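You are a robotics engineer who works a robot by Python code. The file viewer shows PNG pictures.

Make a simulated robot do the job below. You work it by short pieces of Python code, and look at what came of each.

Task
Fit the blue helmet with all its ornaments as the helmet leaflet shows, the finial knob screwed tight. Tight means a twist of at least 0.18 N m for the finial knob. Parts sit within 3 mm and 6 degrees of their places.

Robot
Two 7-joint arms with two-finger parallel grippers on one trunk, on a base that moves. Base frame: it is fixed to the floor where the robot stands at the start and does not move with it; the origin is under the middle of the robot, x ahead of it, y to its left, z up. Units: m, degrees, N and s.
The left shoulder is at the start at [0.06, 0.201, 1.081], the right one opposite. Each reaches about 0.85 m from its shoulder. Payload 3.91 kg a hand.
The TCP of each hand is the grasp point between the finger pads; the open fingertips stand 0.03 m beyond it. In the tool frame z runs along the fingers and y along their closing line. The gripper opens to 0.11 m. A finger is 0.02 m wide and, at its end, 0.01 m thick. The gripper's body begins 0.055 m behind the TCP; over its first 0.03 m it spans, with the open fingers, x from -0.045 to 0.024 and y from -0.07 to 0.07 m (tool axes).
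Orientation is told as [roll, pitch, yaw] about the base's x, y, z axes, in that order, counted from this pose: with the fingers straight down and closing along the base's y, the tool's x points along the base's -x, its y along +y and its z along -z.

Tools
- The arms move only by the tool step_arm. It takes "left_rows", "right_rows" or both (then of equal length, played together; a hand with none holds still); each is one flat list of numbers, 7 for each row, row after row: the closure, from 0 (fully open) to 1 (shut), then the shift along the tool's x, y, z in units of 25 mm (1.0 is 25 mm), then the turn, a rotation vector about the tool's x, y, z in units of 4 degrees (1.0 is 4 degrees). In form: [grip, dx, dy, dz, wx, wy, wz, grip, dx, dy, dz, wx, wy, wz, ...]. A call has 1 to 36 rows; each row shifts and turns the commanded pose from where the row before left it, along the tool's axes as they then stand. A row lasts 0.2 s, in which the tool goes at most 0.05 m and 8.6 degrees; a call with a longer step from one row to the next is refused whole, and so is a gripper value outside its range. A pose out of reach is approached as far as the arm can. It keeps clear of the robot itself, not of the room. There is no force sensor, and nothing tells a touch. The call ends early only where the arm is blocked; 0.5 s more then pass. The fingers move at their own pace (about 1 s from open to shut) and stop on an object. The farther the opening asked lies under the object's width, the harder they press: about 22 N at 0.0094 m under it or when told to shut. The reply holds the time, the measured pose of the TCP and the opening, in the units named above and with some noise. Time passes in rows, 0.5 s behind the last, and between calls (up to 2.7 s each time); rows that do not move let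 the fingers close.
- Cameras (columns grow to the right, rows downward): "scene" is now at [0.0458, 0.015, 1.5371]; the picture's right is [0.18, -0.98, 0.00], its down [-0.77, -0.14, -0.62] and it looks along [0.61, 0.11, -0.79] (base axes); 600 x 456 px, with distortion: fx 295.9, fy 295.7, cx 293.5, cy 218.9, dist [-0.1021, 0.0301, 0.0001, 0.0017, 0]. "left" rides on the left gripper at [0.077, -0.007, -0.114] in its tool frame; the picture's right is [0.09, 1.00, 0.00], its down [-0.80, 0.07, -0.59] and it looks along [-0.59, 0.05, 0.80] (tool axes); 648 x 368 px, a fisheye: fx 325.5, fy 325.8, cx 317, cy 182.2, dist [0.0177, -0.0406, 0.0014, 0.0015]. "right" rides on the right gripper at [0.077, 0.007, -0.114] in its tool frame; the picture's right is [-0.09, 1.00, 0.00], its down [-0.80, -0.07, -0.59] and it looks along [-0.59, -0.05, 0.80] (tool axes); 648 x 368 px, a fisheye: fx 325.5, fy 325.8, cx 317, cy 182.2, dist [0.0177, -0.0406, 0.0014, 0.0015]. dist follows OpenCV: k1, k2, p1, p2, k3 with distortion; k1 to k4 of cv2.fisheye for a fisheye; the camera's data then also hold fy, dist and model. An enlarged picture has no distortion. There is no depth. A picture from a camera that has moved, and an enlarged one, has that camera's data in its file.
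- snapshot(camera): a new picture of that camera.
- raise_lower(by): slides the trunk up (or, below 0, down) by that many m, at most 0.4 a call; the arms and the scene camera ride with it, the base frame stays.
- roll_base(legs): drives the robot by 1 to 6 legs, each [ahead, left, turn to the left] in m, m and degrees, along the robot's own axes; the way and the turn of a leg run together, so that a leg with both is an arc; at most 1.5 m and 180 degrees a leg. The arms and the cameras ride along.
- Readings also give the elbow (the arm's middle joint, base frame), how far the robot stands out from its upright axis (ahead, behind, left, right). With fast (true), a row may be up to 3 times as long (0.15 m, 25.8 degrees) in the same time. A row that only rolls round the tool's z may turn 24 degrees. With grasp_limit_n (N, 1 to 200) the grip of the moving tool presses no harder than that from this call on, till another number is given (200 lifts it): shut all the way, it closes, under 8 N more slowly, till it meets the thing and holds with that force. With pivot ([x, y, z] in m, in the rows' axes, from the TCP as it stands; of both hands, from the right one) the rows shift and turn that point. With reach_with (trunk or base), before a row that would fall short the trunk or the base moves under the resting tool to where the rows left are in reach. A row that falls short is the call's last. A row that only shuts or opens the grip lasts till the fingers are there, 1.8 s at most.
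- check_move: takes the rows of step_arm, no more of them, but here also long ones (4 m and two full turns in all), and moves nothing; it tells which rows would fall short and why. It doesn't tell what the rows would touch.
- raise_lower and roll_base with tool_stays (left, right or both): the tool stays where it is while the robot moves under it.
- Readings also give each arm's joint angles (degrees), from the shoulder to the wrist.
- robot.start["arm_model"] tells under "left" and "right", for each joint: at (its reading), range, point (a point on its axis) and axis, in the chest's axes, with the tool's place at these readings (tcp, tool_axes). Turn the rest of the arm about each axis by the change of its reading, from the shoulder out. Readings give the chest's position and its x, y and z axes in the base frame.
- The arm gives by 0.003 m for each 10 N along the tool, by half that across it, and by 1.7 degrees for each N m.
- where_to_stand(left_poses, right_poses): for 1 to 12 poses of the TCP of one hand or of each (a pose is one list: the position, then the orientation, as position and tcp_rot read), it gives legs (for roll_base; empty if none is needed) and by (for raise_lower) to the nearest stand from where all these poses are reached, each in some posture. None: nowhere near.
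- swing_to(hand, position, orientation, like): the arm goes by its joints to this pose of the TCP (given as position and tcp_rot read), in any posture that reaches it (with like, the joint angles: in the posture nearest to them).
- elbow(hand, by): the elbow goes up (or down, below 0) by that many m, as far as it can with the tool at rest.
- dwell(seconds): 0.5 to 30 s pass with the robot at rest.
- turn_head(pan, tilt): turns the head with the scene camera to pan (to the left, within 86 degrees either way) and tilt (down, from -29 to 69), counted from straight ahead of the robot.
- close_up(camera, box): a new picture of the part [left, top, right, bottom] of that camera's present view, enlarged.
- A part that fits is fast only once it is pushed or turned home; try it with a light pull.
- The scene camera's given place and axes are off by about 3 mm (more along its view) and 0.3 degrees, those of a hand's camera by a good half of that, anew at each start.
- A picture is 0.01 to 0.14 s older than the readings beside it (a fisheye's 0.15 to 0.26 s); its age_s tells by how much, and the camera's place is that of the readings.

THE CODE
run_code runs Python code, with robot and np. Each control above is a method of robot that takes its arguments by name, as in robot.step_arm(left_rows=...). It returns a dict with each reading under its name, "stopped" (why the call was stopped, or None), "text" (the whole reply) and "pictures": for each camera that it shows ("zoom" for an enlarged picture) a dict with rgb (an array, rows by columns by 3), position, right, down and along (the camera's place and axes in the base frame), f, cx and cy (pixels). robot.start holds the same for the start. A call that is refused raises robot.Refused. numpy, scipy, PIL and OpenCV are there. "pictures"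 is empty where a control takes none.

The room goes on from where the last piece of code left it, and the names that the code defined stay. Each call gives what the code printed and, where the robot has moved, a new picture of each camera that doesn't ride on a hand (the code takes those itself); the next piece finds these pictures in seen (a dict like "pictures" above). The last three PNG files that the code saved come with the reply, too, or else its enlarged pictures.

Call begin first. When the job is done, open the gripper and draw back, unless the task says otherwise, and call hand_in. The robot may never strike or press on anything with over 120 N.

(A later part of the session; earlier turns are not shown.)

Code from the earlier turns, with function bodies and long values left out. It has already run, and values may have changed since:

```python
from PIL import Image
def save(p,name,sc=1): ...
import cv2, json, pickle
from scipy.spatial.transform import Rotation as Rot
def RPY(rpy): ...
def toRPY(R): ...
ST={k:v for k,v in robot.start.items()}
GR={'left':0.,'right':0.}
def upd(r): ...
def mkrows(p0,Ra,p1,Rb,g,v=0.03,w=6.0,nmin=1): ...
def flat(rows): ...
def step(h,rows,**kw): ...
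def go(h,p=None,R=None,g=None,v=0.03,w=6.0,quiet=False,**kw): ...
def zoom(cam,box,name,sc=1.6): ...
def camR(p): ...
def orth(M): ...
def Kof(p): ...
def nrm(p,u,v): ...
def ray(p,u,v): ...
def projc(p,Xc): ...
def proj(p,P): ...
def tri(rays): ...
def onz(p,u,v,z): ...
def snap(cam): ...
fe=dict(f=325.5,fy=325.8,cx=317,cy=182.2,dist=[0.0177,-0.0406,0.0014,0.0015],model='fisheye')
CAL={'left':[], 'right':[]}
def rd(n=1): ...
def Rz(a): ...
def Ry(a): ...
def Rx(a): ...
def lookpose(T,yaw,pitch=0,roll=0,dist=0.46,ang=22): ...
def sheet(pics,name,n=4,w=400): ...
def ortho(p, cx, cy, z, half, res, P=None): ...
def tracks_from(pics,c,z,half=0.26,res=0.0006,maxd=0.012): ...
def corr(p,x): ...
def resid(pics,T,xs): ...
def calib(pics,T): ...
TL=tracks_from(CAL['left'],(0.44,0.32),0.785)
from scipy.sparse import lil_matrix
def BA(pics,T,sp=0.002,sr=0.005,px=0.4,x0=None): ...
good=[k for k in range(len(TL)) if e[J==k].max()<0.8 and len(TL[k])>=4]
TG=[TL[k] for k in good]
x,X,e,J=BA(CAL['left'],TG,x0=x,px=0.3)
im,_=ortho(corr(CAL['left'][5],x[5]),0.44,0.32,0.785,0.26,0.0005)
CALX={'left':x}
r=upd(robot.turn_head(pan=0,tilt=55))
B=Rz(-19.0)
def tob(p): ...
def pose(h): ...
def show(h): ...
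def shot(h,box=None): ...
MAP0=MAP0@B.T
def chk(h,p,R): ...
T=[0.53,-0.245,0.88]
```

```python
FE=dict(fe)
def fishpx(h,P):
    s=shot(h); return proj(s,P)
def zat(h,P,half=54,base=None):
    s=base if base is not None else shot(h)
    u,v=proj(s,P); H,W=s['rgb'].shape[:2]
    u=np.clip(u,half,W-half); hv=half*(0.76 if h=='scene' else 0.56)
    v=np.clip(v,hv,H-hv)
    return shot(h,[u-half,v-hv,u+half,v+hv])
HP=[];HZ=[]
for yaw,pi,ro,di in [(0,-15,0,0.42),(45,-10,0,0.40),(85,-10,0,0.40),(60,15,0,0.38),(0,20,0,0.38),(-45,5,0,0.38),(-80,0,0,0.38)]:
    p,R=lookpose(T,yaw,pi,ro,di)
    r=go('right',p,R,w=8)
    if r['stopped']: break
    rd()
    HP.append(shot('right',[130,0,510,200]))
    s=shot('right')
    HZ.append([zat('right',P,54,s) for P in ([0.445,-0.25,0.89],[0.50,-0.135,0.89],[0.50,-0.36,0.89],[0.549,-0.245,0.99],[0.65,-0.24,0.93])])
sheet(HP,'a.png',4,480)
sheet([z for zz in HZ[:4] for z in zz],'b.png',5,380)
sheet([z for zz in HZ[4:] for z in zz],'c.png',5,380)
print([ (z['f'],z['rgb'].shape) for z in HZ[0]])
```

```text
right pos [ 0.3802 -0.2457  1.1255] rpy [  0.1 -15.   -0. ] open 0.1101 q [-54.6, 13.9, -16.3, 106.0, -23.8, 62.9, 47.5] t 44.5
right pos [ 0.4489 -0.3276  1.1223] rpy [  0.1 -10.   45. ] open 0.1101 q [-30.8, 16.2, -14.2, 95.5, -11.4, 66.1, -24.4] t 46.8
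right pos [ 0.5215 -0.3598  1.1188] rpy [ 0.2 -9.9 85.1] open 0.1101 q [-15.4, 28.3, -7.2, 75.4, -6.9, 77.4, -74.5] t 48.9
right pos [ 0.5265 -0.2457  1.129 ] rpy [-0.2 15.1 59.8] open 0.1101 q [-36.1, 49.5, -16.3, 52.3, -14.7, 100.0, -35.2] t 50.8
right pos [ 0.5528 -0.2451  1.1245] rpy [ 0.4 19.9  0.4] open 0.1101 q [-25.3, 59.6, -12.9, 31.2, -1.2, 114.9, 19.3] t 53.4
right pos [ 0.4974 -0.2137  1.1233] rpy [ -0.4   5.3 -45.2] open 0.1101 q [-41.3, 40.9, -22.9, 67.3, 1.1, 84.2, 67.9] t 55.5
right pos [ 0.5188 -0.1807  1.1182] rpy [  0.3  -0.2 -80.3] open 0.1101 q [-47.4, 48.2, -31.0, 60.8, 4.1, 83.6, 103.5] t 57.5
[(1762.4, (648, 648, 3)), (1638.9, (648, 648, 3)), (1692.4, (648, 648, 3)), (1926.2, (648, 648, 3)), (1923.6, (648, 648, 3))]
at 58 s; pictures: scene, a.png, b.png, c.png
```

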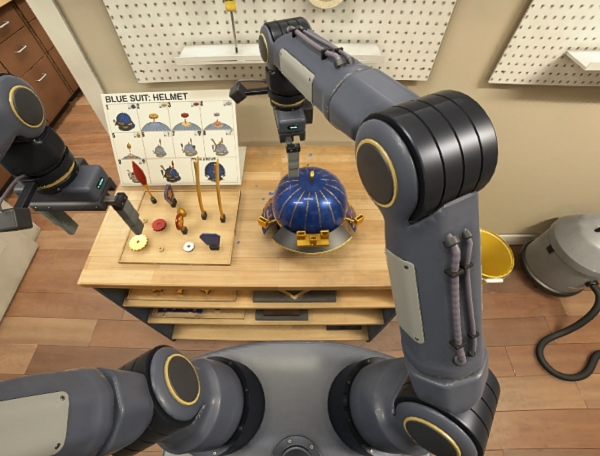

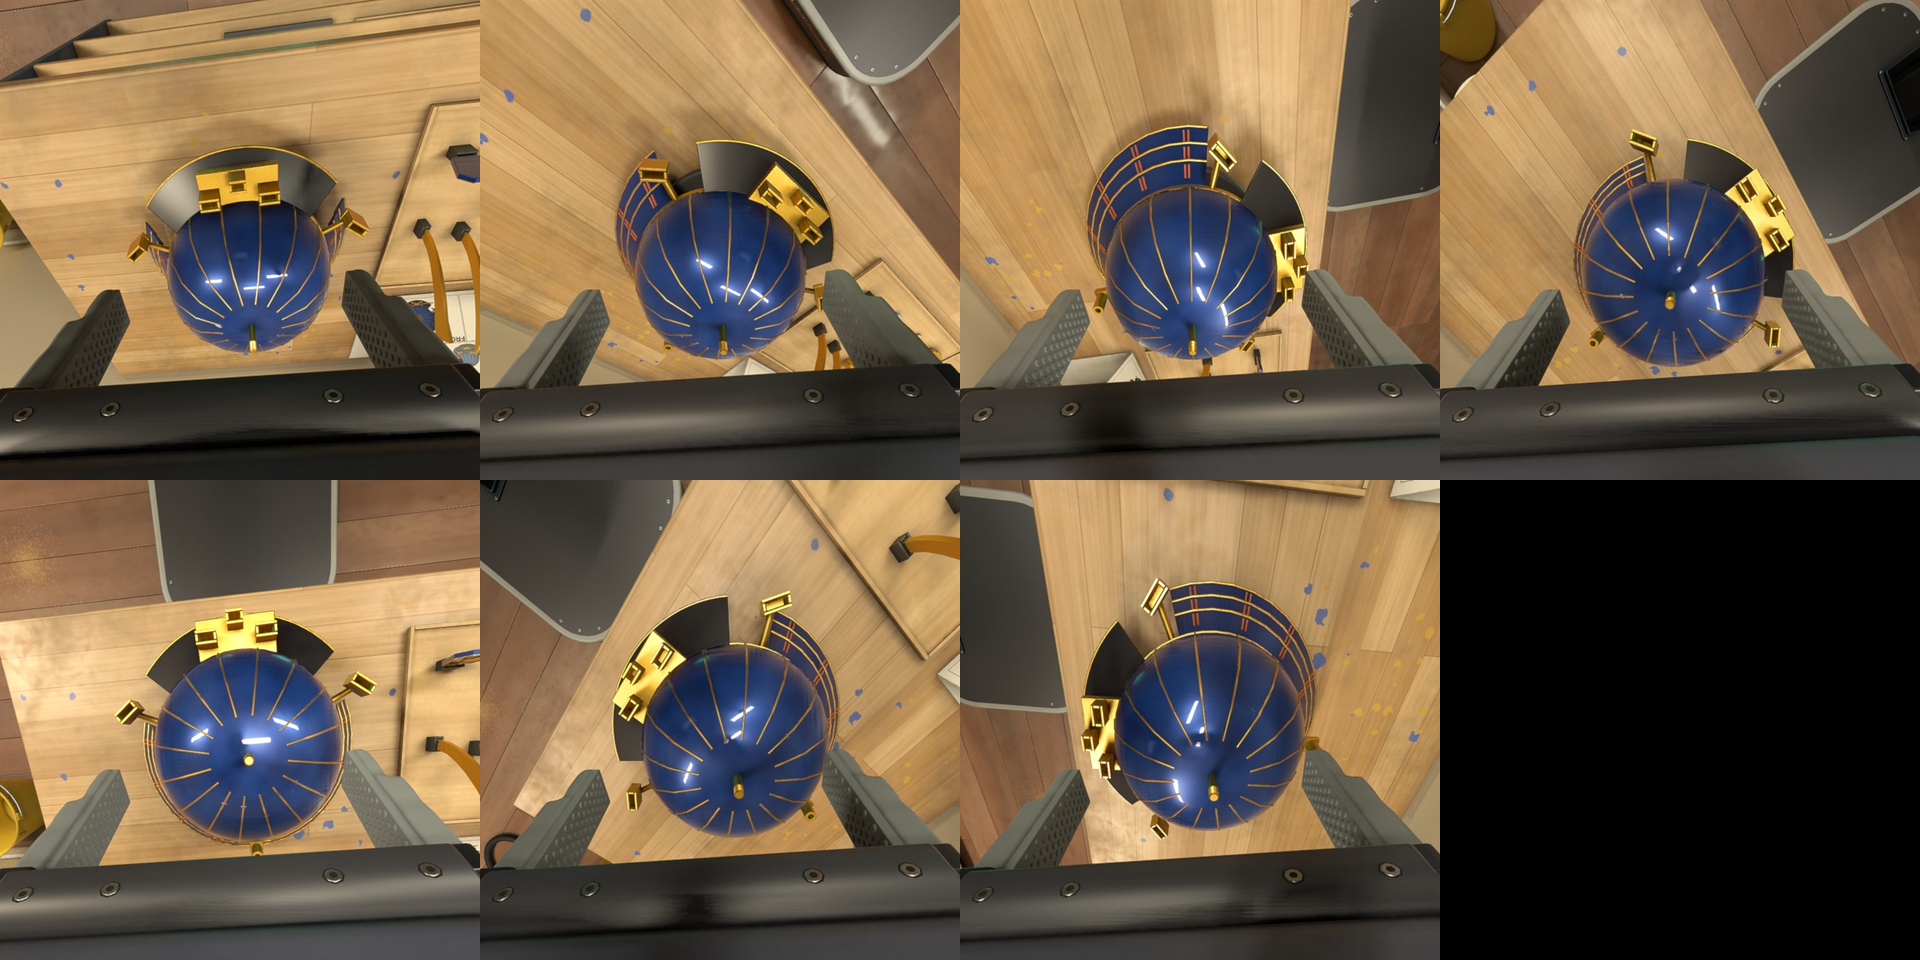

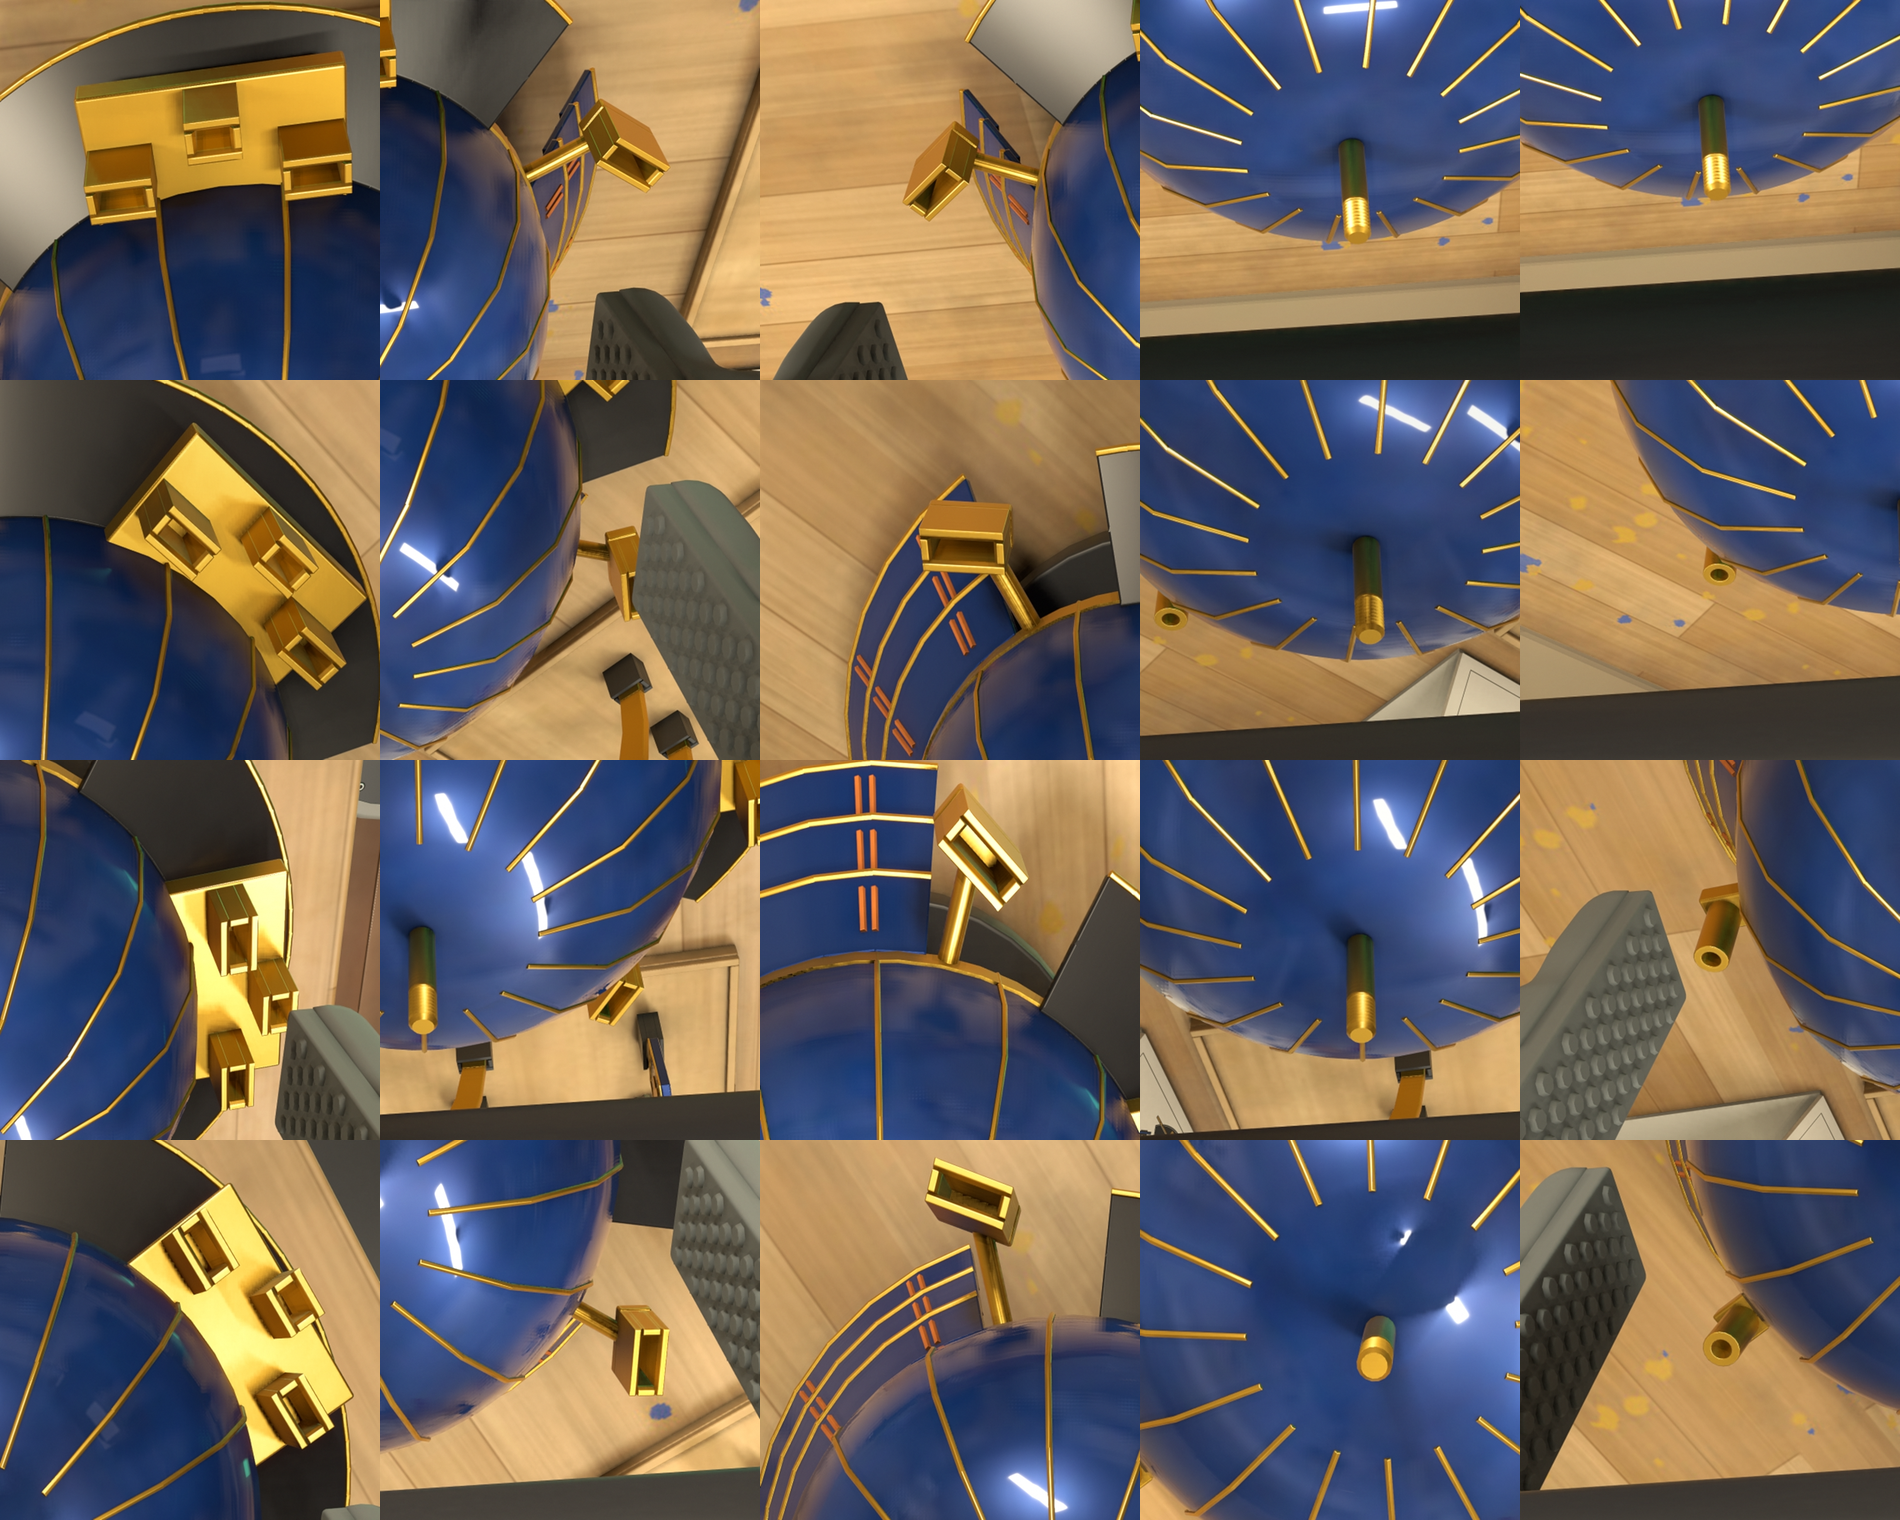

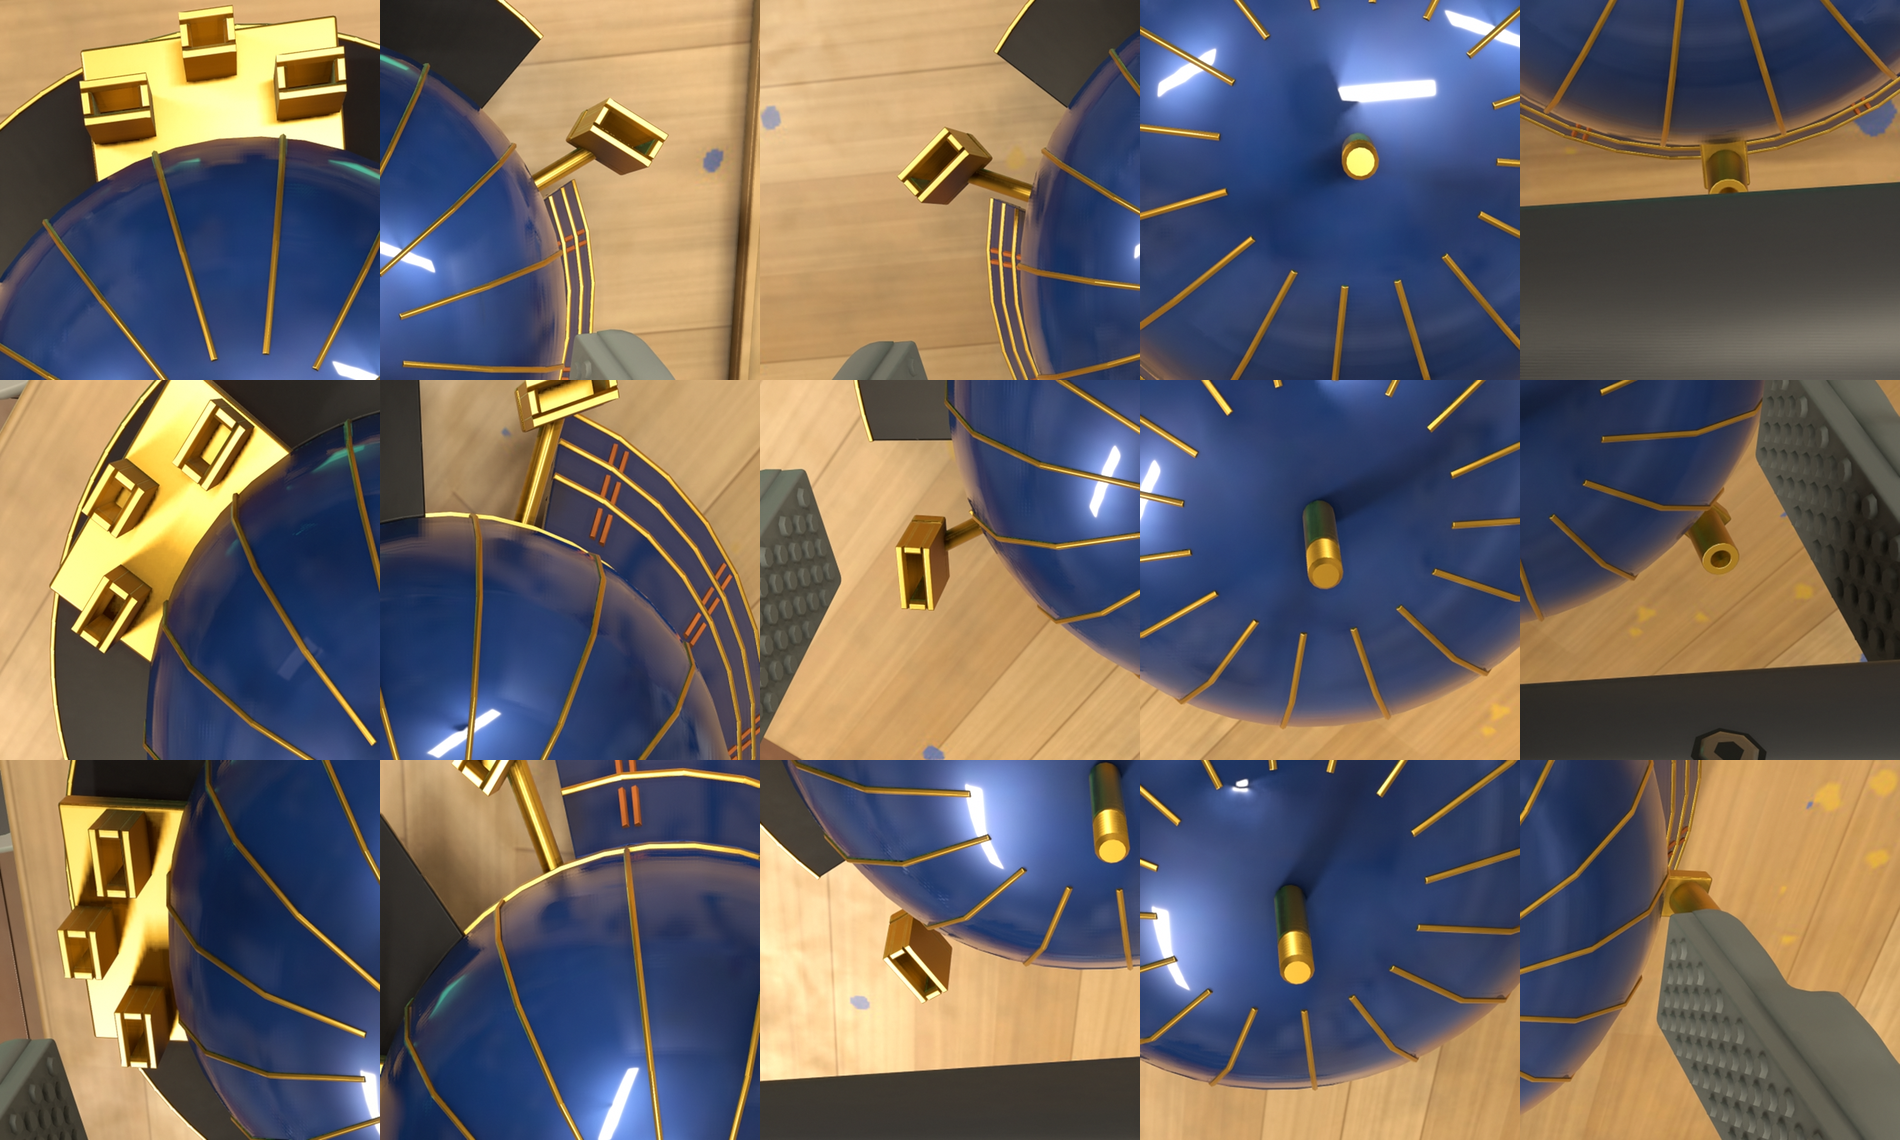

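```python
def fullBA(pics,c,z=0.7732,half=0.32,res=0.0007,minlen=3):
    T=tracks_from(pics,c,z,half=half,res=res,maxd=0.008)
    x,X,e,J=BA(pics,T)
    good=[k for k in range(len(T)) if e[J==k].max()<0.7 and len(T[k])>=minlen and abs(X[k,2]-z)<0.03]
    T=[T[k] for k in good]
    x,X,e,J=BA(pics,T,x0=x,px=0.3)
    print(len(T),np.percentile(e,[25,50,75,90]),'z',np.percentile(X[:,2],[10,25,50,75,90]),[sum(i==k for t in T for i,_ in t) for k in range(len(pics))])
    print(np.c_[x[:,:3]*1000,np.degrees(x[:,3:])].round(2))
    return x,X,T
xh,XH,TH=fullBA(HP,(0.56,-0.245))
m=np.abs(XH[:,2]-np.median(XH[:,2]))<0.003
print(np.linalg.lstsq(np.c_[XH[m,:2]-[0.55,-0.245],np.ones(m.sum())],XH[m,2],rcond=None)[0])
HPc=[corr(p,x) for p,x in zip(HP,xh)]
HZc=[[corr(p,x) for p in zz] for zz,x in zip(HZ,xh)]
k=648/380
def sp(i,j,u,v):  # sheet coords -> ray
    return ray(HZc[i][j],(u%380+.5)*k-.5,(v%380+.5)*k-.5)
print('post top',tri([sp(0,3,1357,237),sp(1,3,1370,636),sp(2,3,1361,1035),sp(3,3,1375,1364),sp(4,3,1360,162),sp(5,3,1325,573),sp(6,3,1297,972)]))
print('plume',tri([sp(1,4,1719,574),sp(2,4,1714,958),sp(3,4,1722,1349),sp(5,4,1720,557)]))
print('right',tri([sp(0,2,932,195),sp(1,2,963,555),sp(2,2,983,861),sp(3,2,970,1186),sp(4,2,931,165),sp(5,2,917,578),sp(6,2,917,973)]))
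print('left',tri([sp(0,1,633,163),sp(3,1,649,1362),sp(4,1,629,134)]))
print('crest',tri([sp(0,0,214,142),sp(1,0,288,569),sp(2,0,279,1011),sp(3,0,298,1301),sp(4,0,207,29),sp(5,0,112,502),sp(6,0,81,954)]))
print('hornR',tri([sp(0,0,120,204),sp(1,0,184,534),sp(2,0,239,947),sp(3,0,210,1250),sp(4,0,116,96),sp(5,0,105,621),sp(6,0,137,1039)]))
print('hornL',tri([sp(0,0,317,178),sp(1,0,312,656),sp(2,0,238,1086),sp(3,0,303,1412),sp(4,0,311,69),sp(5,0,209,449),sp(6,0,114,867)]))
```

```text
366 [0.0869 0.1404 0.2387 0.3962] z [0.7764 0.7769 0.7773 0.7776 0.7781] [161, 235, 184, 189, 173, 145, 180]
[[ 0.49 -0.29  0.03  0.02 -0.01 -0.05]
 [ 1.2  -0.53 -0.67  0.09 -0.02 -0.09]
 [ 1.49  0.04 -0.96  0.07  0.01 -0.13]
 [ 0.84  0.02  0.62 -0.03 -0.07 -0.04]
 [ 0.32  1.04  1.17  0.05  0.06 -0.02]
 [ 0.56  0.42 -0.5   0.1   0.09 -0.05]
 [ 1.65  1.54  0.9   0.12  0.03 -0.06]]
[-0.0005 -0.0002  0.7773]
post top (array([ 0.5406, -0.2368,  1.0152]), [0.08, 0.03, 0.13, 0.68, 0.48, 0.33, 0.51])
plume (array([ 0.657 , -0.2328,  0.9214]), [0.4, 0.7, 0.22, 0.27])
right (array([ 0.4886, -0.3654,  0.9009]), [0.93, 0.83, 0.23, 2.16, 0.32, 1.05, 1.11])
left (array([ 0.4804, -0.1111,  0.8987]), [0.11, 0.61, 0.56])
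crest (array([ 0.4139, -0.2408,  0.9187]), [0.49, 0.79, 0.92, 1.09, 0.23, 0.49, 0.83])
hornR (array([ 0.4288, -0.2697,  0.9184]), [0.89, 2.41, 0.44, 1.56, 0.68, 2.06, 0.96])
hornL (array([ 0.4271, -0.2116,  0.9188]), [0.4, 0.85, 0.37, 0.53, 0.72, 0.88, 1.01])
at 58 s; pictures: none, as the robot has not moved
```

```python
def grid(im,step,col=(0,255,255)):
    im=im.copy();n=im.shape[0];c=(n-1)/2
    ov=im.copy()
    for k in np.arange(-20,21):
        a=int(round(c+k*step))
        if 0<=a<n:
            cc=(255,0,255) if k==0 else col
            ov[a,:]=cc;ov[:,a]=cc
    return (0.55*im+0.45*ov).astype(np.uint8)
def orthos(pics,P,half,name,n=4,w=480,gs=0.005):
    res=2*half/w
    sheet([grid(ortho(p,P[0],P[1],P[2],half,res)[0],gs/res) for p in pics],name,n,w)
orthos([z[0] for z in HZc],[0.422,-0.2405,0.9187],0.044,'a.png',3,640)
orthos([z[2] for z in HZc],[0.4886,-0.3654,0.900],0.02,'b.png')
orthos([z[1] for z in HZc],[0.4804,-0.1111,0.900],0.02,'c.png')
```

```text
at 58 s; pictures: a.png, b.png, c.png
```

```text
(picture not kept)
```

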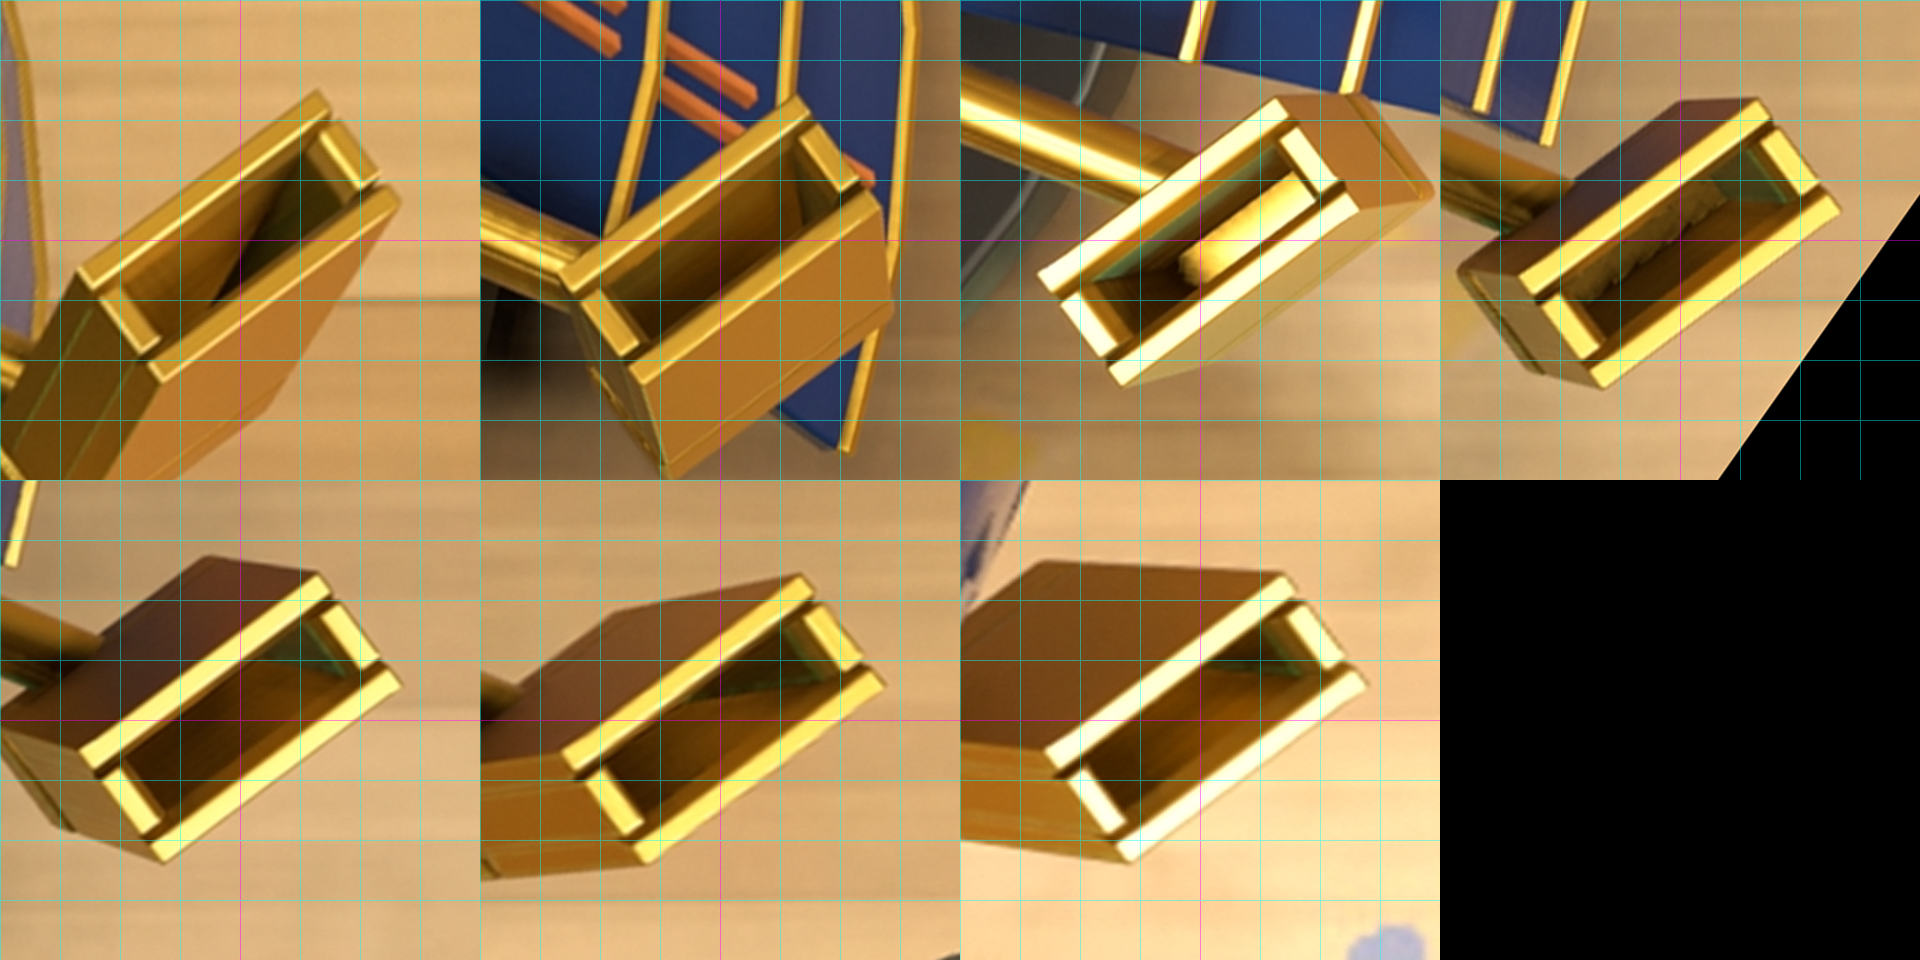

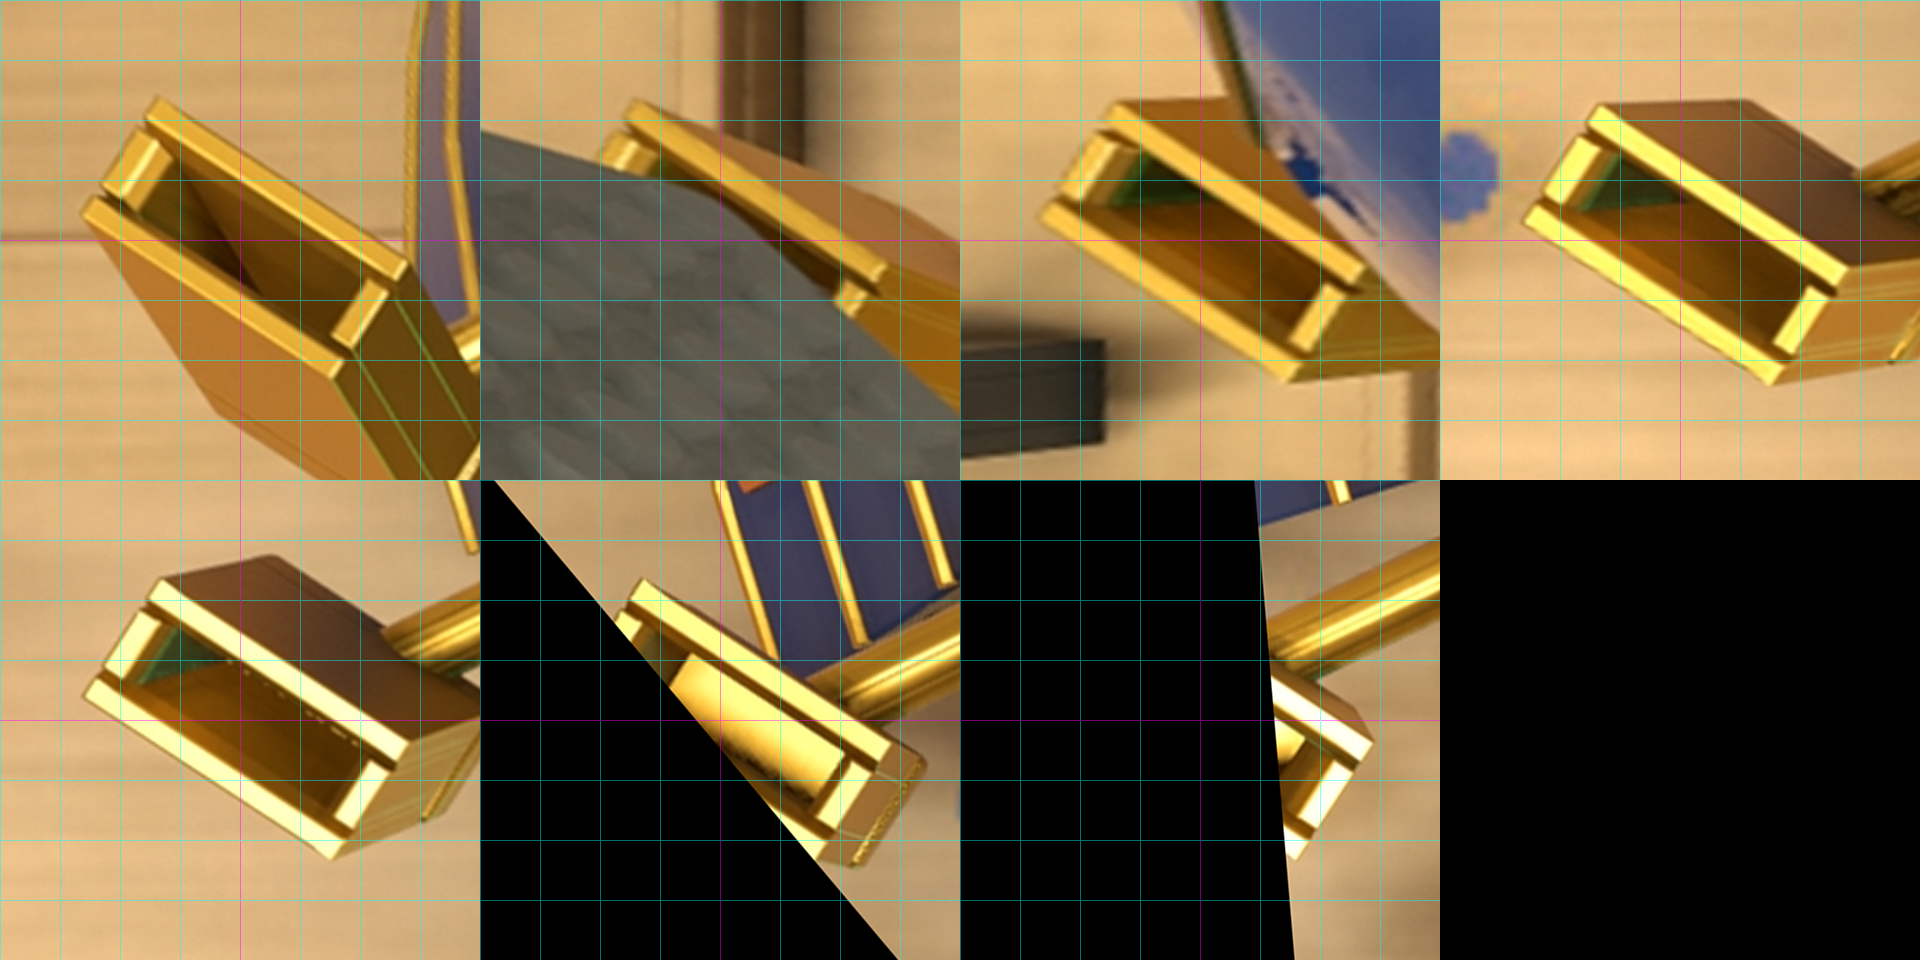

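```python
HY=1.85
SK=dict(hornL=np.array([0.4270,-0.2112,0.9187]),hornR=np.array([0.4289,-0.2696,0.9187]),crest=np.array([0.4140,-0.2408,0.9187]),
        sideR=np.array([0.4887,-0.3654,0.900]),sideL=np.array([0.4805,-0.1115,0.900]),post=np.array([0.5406,-0.2368,1.0152]),plume=np.array([0.657,-0.233,0.9214]))
go('left',[0.22,0.25,1.16],[0,0,0])
go('right',[0.42,-0.25,1.14],[0,0,0],w=8)
TP=[];TZ=[]
for T,yaw,pi,ro,di in [([0.56,0.08,0.84],80,-25,0,0.50),([0.54,0.10,0.82],50,-20,0,0.50)]:
    p,R=lookpose(T,yaw,pi,ro,di); print(p,chk('right',p,R)['text'][:200])
    r=go('right',p,R,w=8)
    rd()
    TP.append(shot('right',[130,0,510,200]))
    s=shot('right')
    TZ.append([zat('right',P,hh,s) for P,hh in (([0.58,0.05,0.87],90),([0.62,0.24,0.85],70),([0.49,0.1,0.81],70))])
sheet(TZ[0]+TZ[1],'a.png',3,648)
sheet(TP,'b.png',2,648)
```

```text
left pos [0.2183 0.2483 1.1581] rpy [0.  0.2 0.1] open 0.1101 q [31.0, -18.1, -6.1, 102.7, -18.0, 83.2, -36.8] t 60.2
right pos [ 0.4194 -0.2508  1.1411] rpy [-0.1 -0.4  0.2] open 0.1101 q [-44.3, 24.0, -15.8, 87.9, -11.5, 78.7, 32.4] t 62.7
[ 0.517  -0.1639  1.1102] every row is in reach
right pos [ 0.5178 -0.1617  1.1092] rpy [  0.3 -24.9  79.8] open 0.1101 q [-20.8, 37.2, 8.4, 75.6, -3.4, 61.8, -51.8] t 65.3
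[ 0.3965 -0.071   1.1108] every row is in reach
right pos [ 0.3967 -0.0708  1.1102] rpy [ -0.4 -20.3  49.9] open 0.1101 q [-51.7, 32.2, -3.9, 91.2, -13.6, 51.8, 4.5] t 67.4
at 68 s; pictures: scene, a.png, b.png
```

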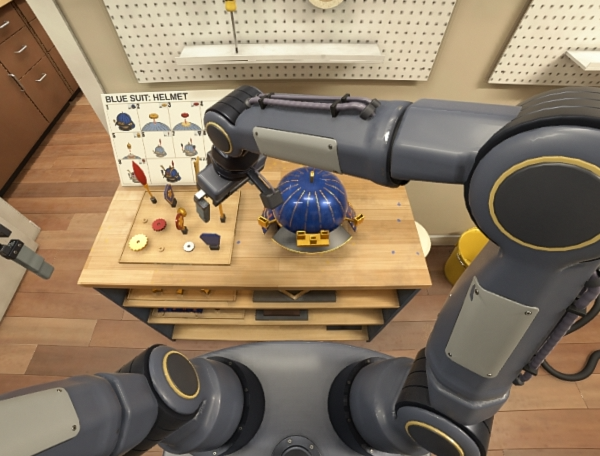

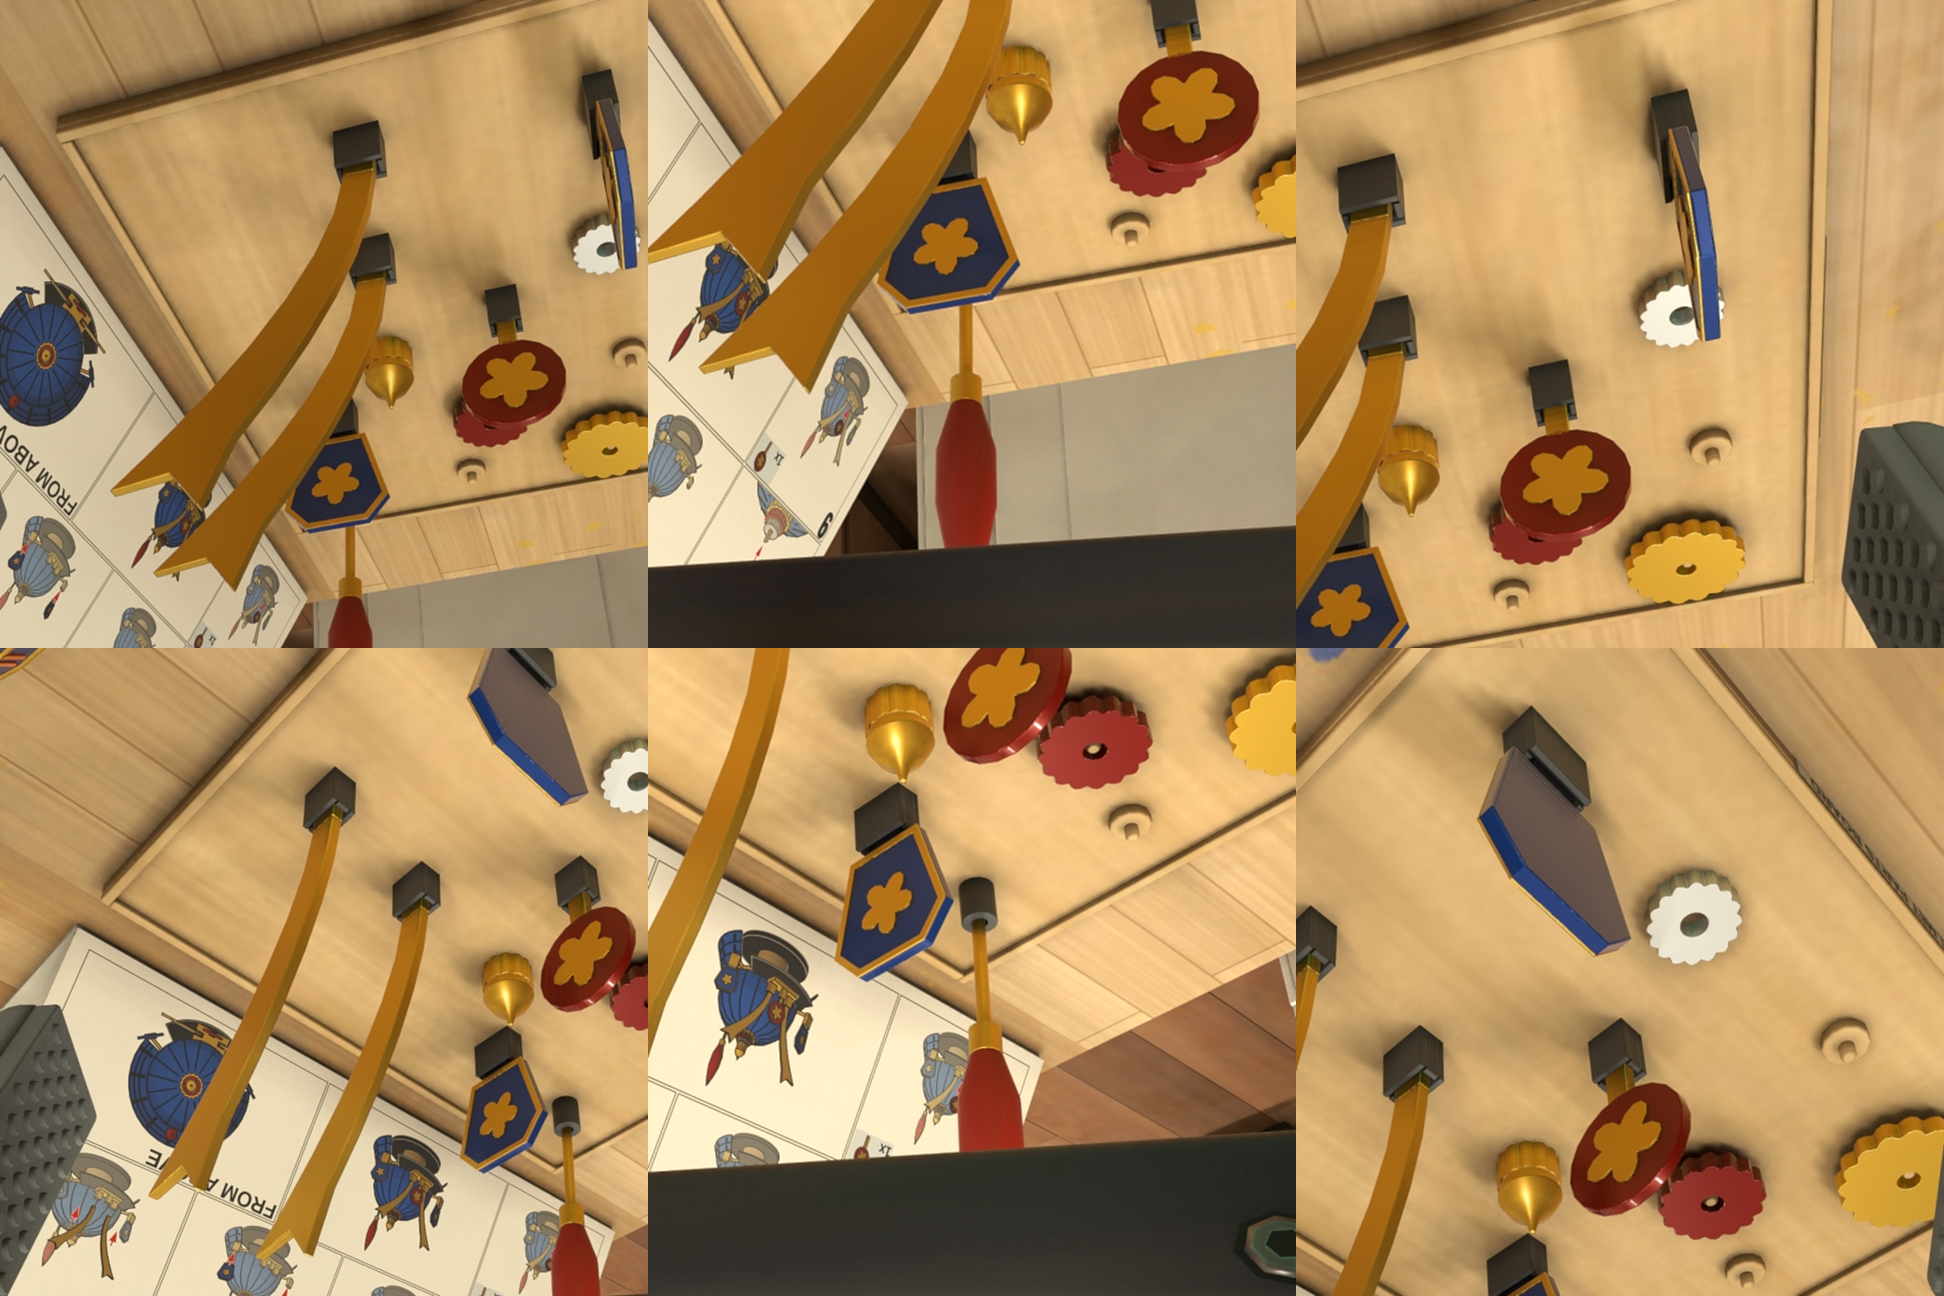

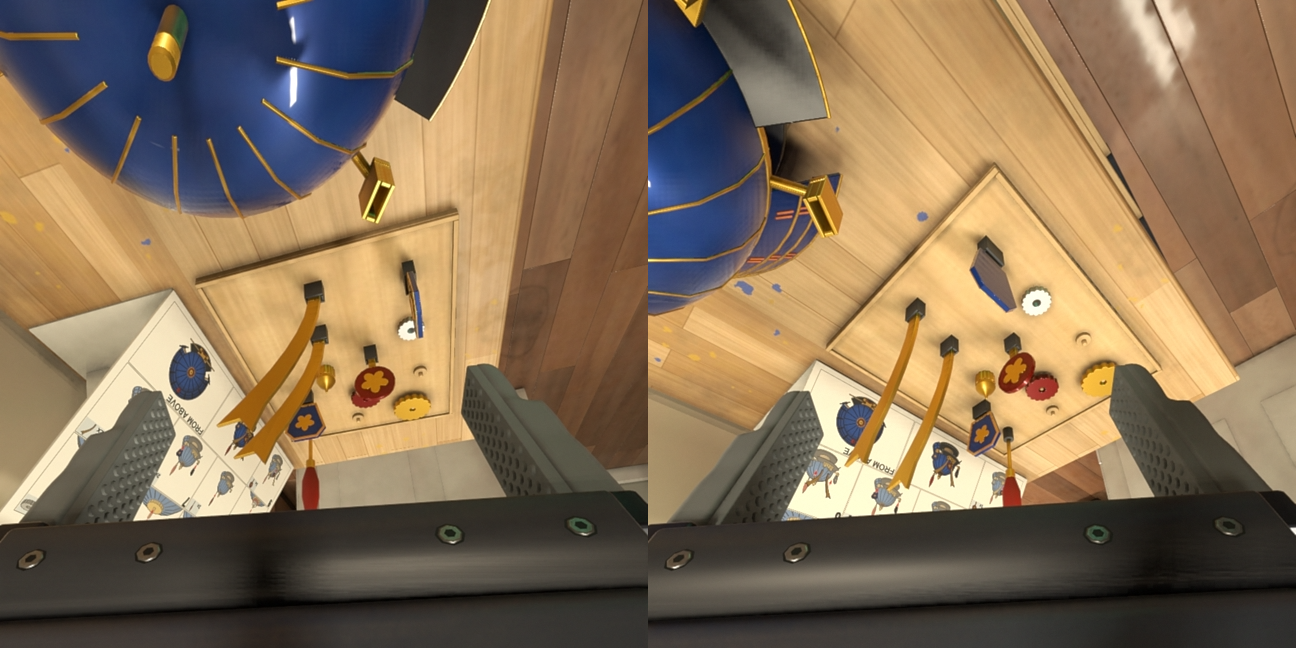

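```python
go('right',[0.36,-0.52,1.16],[0,0,0],w=8)
LP=[];LZ=[]
for T,yaw,pi,ro,di,zs in [([0.52,0.2,0.79],0,-10,0,0.46,1),([0.52,0.2,0.79],-70,-15,0,0.48,1),([0.52,0.12,0.79],0,15,0,0.44,1),([0.52,0.12,0.79],80,0,0,0.44,1),([0.53,-0.05,0.79],0,0,0,0.46,0),
                       ([0.53,-0.24,0.88],0,-10,0,0.40,0),([0.53,-0.24,0.88],-80,-10,0,0.40,0),([0.53,-0.24,0.88],-30,10,0,0.38,0),([0.53,-0.24,0.88],60,0,0,0.38,0)]:
    p,R=lookpose(T,yaw,pi,ro,di); c=chk('left',p,R)['text']
    if 'every row is in reach' not in c: print(p,c); continue
    assert p[2]>1.07
    r=go('left',p,R,w=8)
    if r['stopped']: break
    rd()
    LP.append(shot('left',[130,0,510,200]))
    if zs:
        s=shot('left')
        LZ.append([zat('left',P,hh,s) for P,hh in (([0.58,0.05,0.85],80),([0.60,0.23,0.85],80),([0.47,0.08,0.81],70),([0.50,0.23,0.79],70))])
sheet(LP,'a.png',4,480)
```

```text
right pos [ 0.3585 -0.5212  1.1596] rpy [ 0.2  0.2 -0. ] open 0.1101 q [-24.8, -2.5, -26.9, 97.8, -21.2, 84.2, 0.0] t 71.5
left pos [0.3739 0.1993 1.0825] rpy [  0.1 -10.   -0.3] open 0.1101 q [24.7, -0.2, 2.3, 105.0, -16.7, 59.0, -18.0] t 73.2
left pos [0.4543 0.374  1.0806] rpy [  0.1 -15.1 -69.7] open 0.1101 q [42.5, 34.4, 3.4, 46.1, -3.1, 91.8, -110.9] t 76.0
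left pos [0.5096 0.1184 1.0989] rpy [ 0.2 15.1 -0.3] open 0.1101 q [-1.6, 35.1, -9.8, 61.8, -15.9, 96.3, -4.9] t 79.7
left pos [0.5059 0.0337 1.0846] rpy [-0.2  0.1 80.2] open 0.1101 q [-21.8, 27.9, -24.0, 81.9, -9.3, 72.4, 83.2] t 82.8
left pos [ 0.4341 -0.0492  1.1019] rpy [ 0.  -0.2 -0.1] open 0.1101 q [-24.2, 18.6, -6.9, 95.1, -17.8, 73.2, 23.4] t 85.9
left pos [ 0.4133 -0.2416  1.1211] rpy [ -0.2 -10.1  -0.5] open 0.1101 q [-45.0, 29.6, -0.6, 88.9, -22.2, 69.6, 51.3] t 88.3
left pos [ 0.5089 -0.1247  1.1216] rpy [  0.2 -10.1 -80.2] open 0.1101 q [-11.7, 31.3, 14.4, 76.9, -18.1, 75.6, -51.4] t 91.3
left pos [ 0.5091 -0.2277  1.1257] rpy [  0.2  10.2 -30.2] open 0.1101 q [-32.8, 52.3, 2.0, 48.8, -17.3, 100.6, 5.7] t 93.7
left pos [ 0.4977 -0.2973  1.1172] rpy [-0.2 -0.1 59.9] open 0.1101 q [-46.6, 52.5, -15.2, 53.8, -4.3, 86.4, 96.4] t 97.4
at 98 s; pictures: scene, a.png
```

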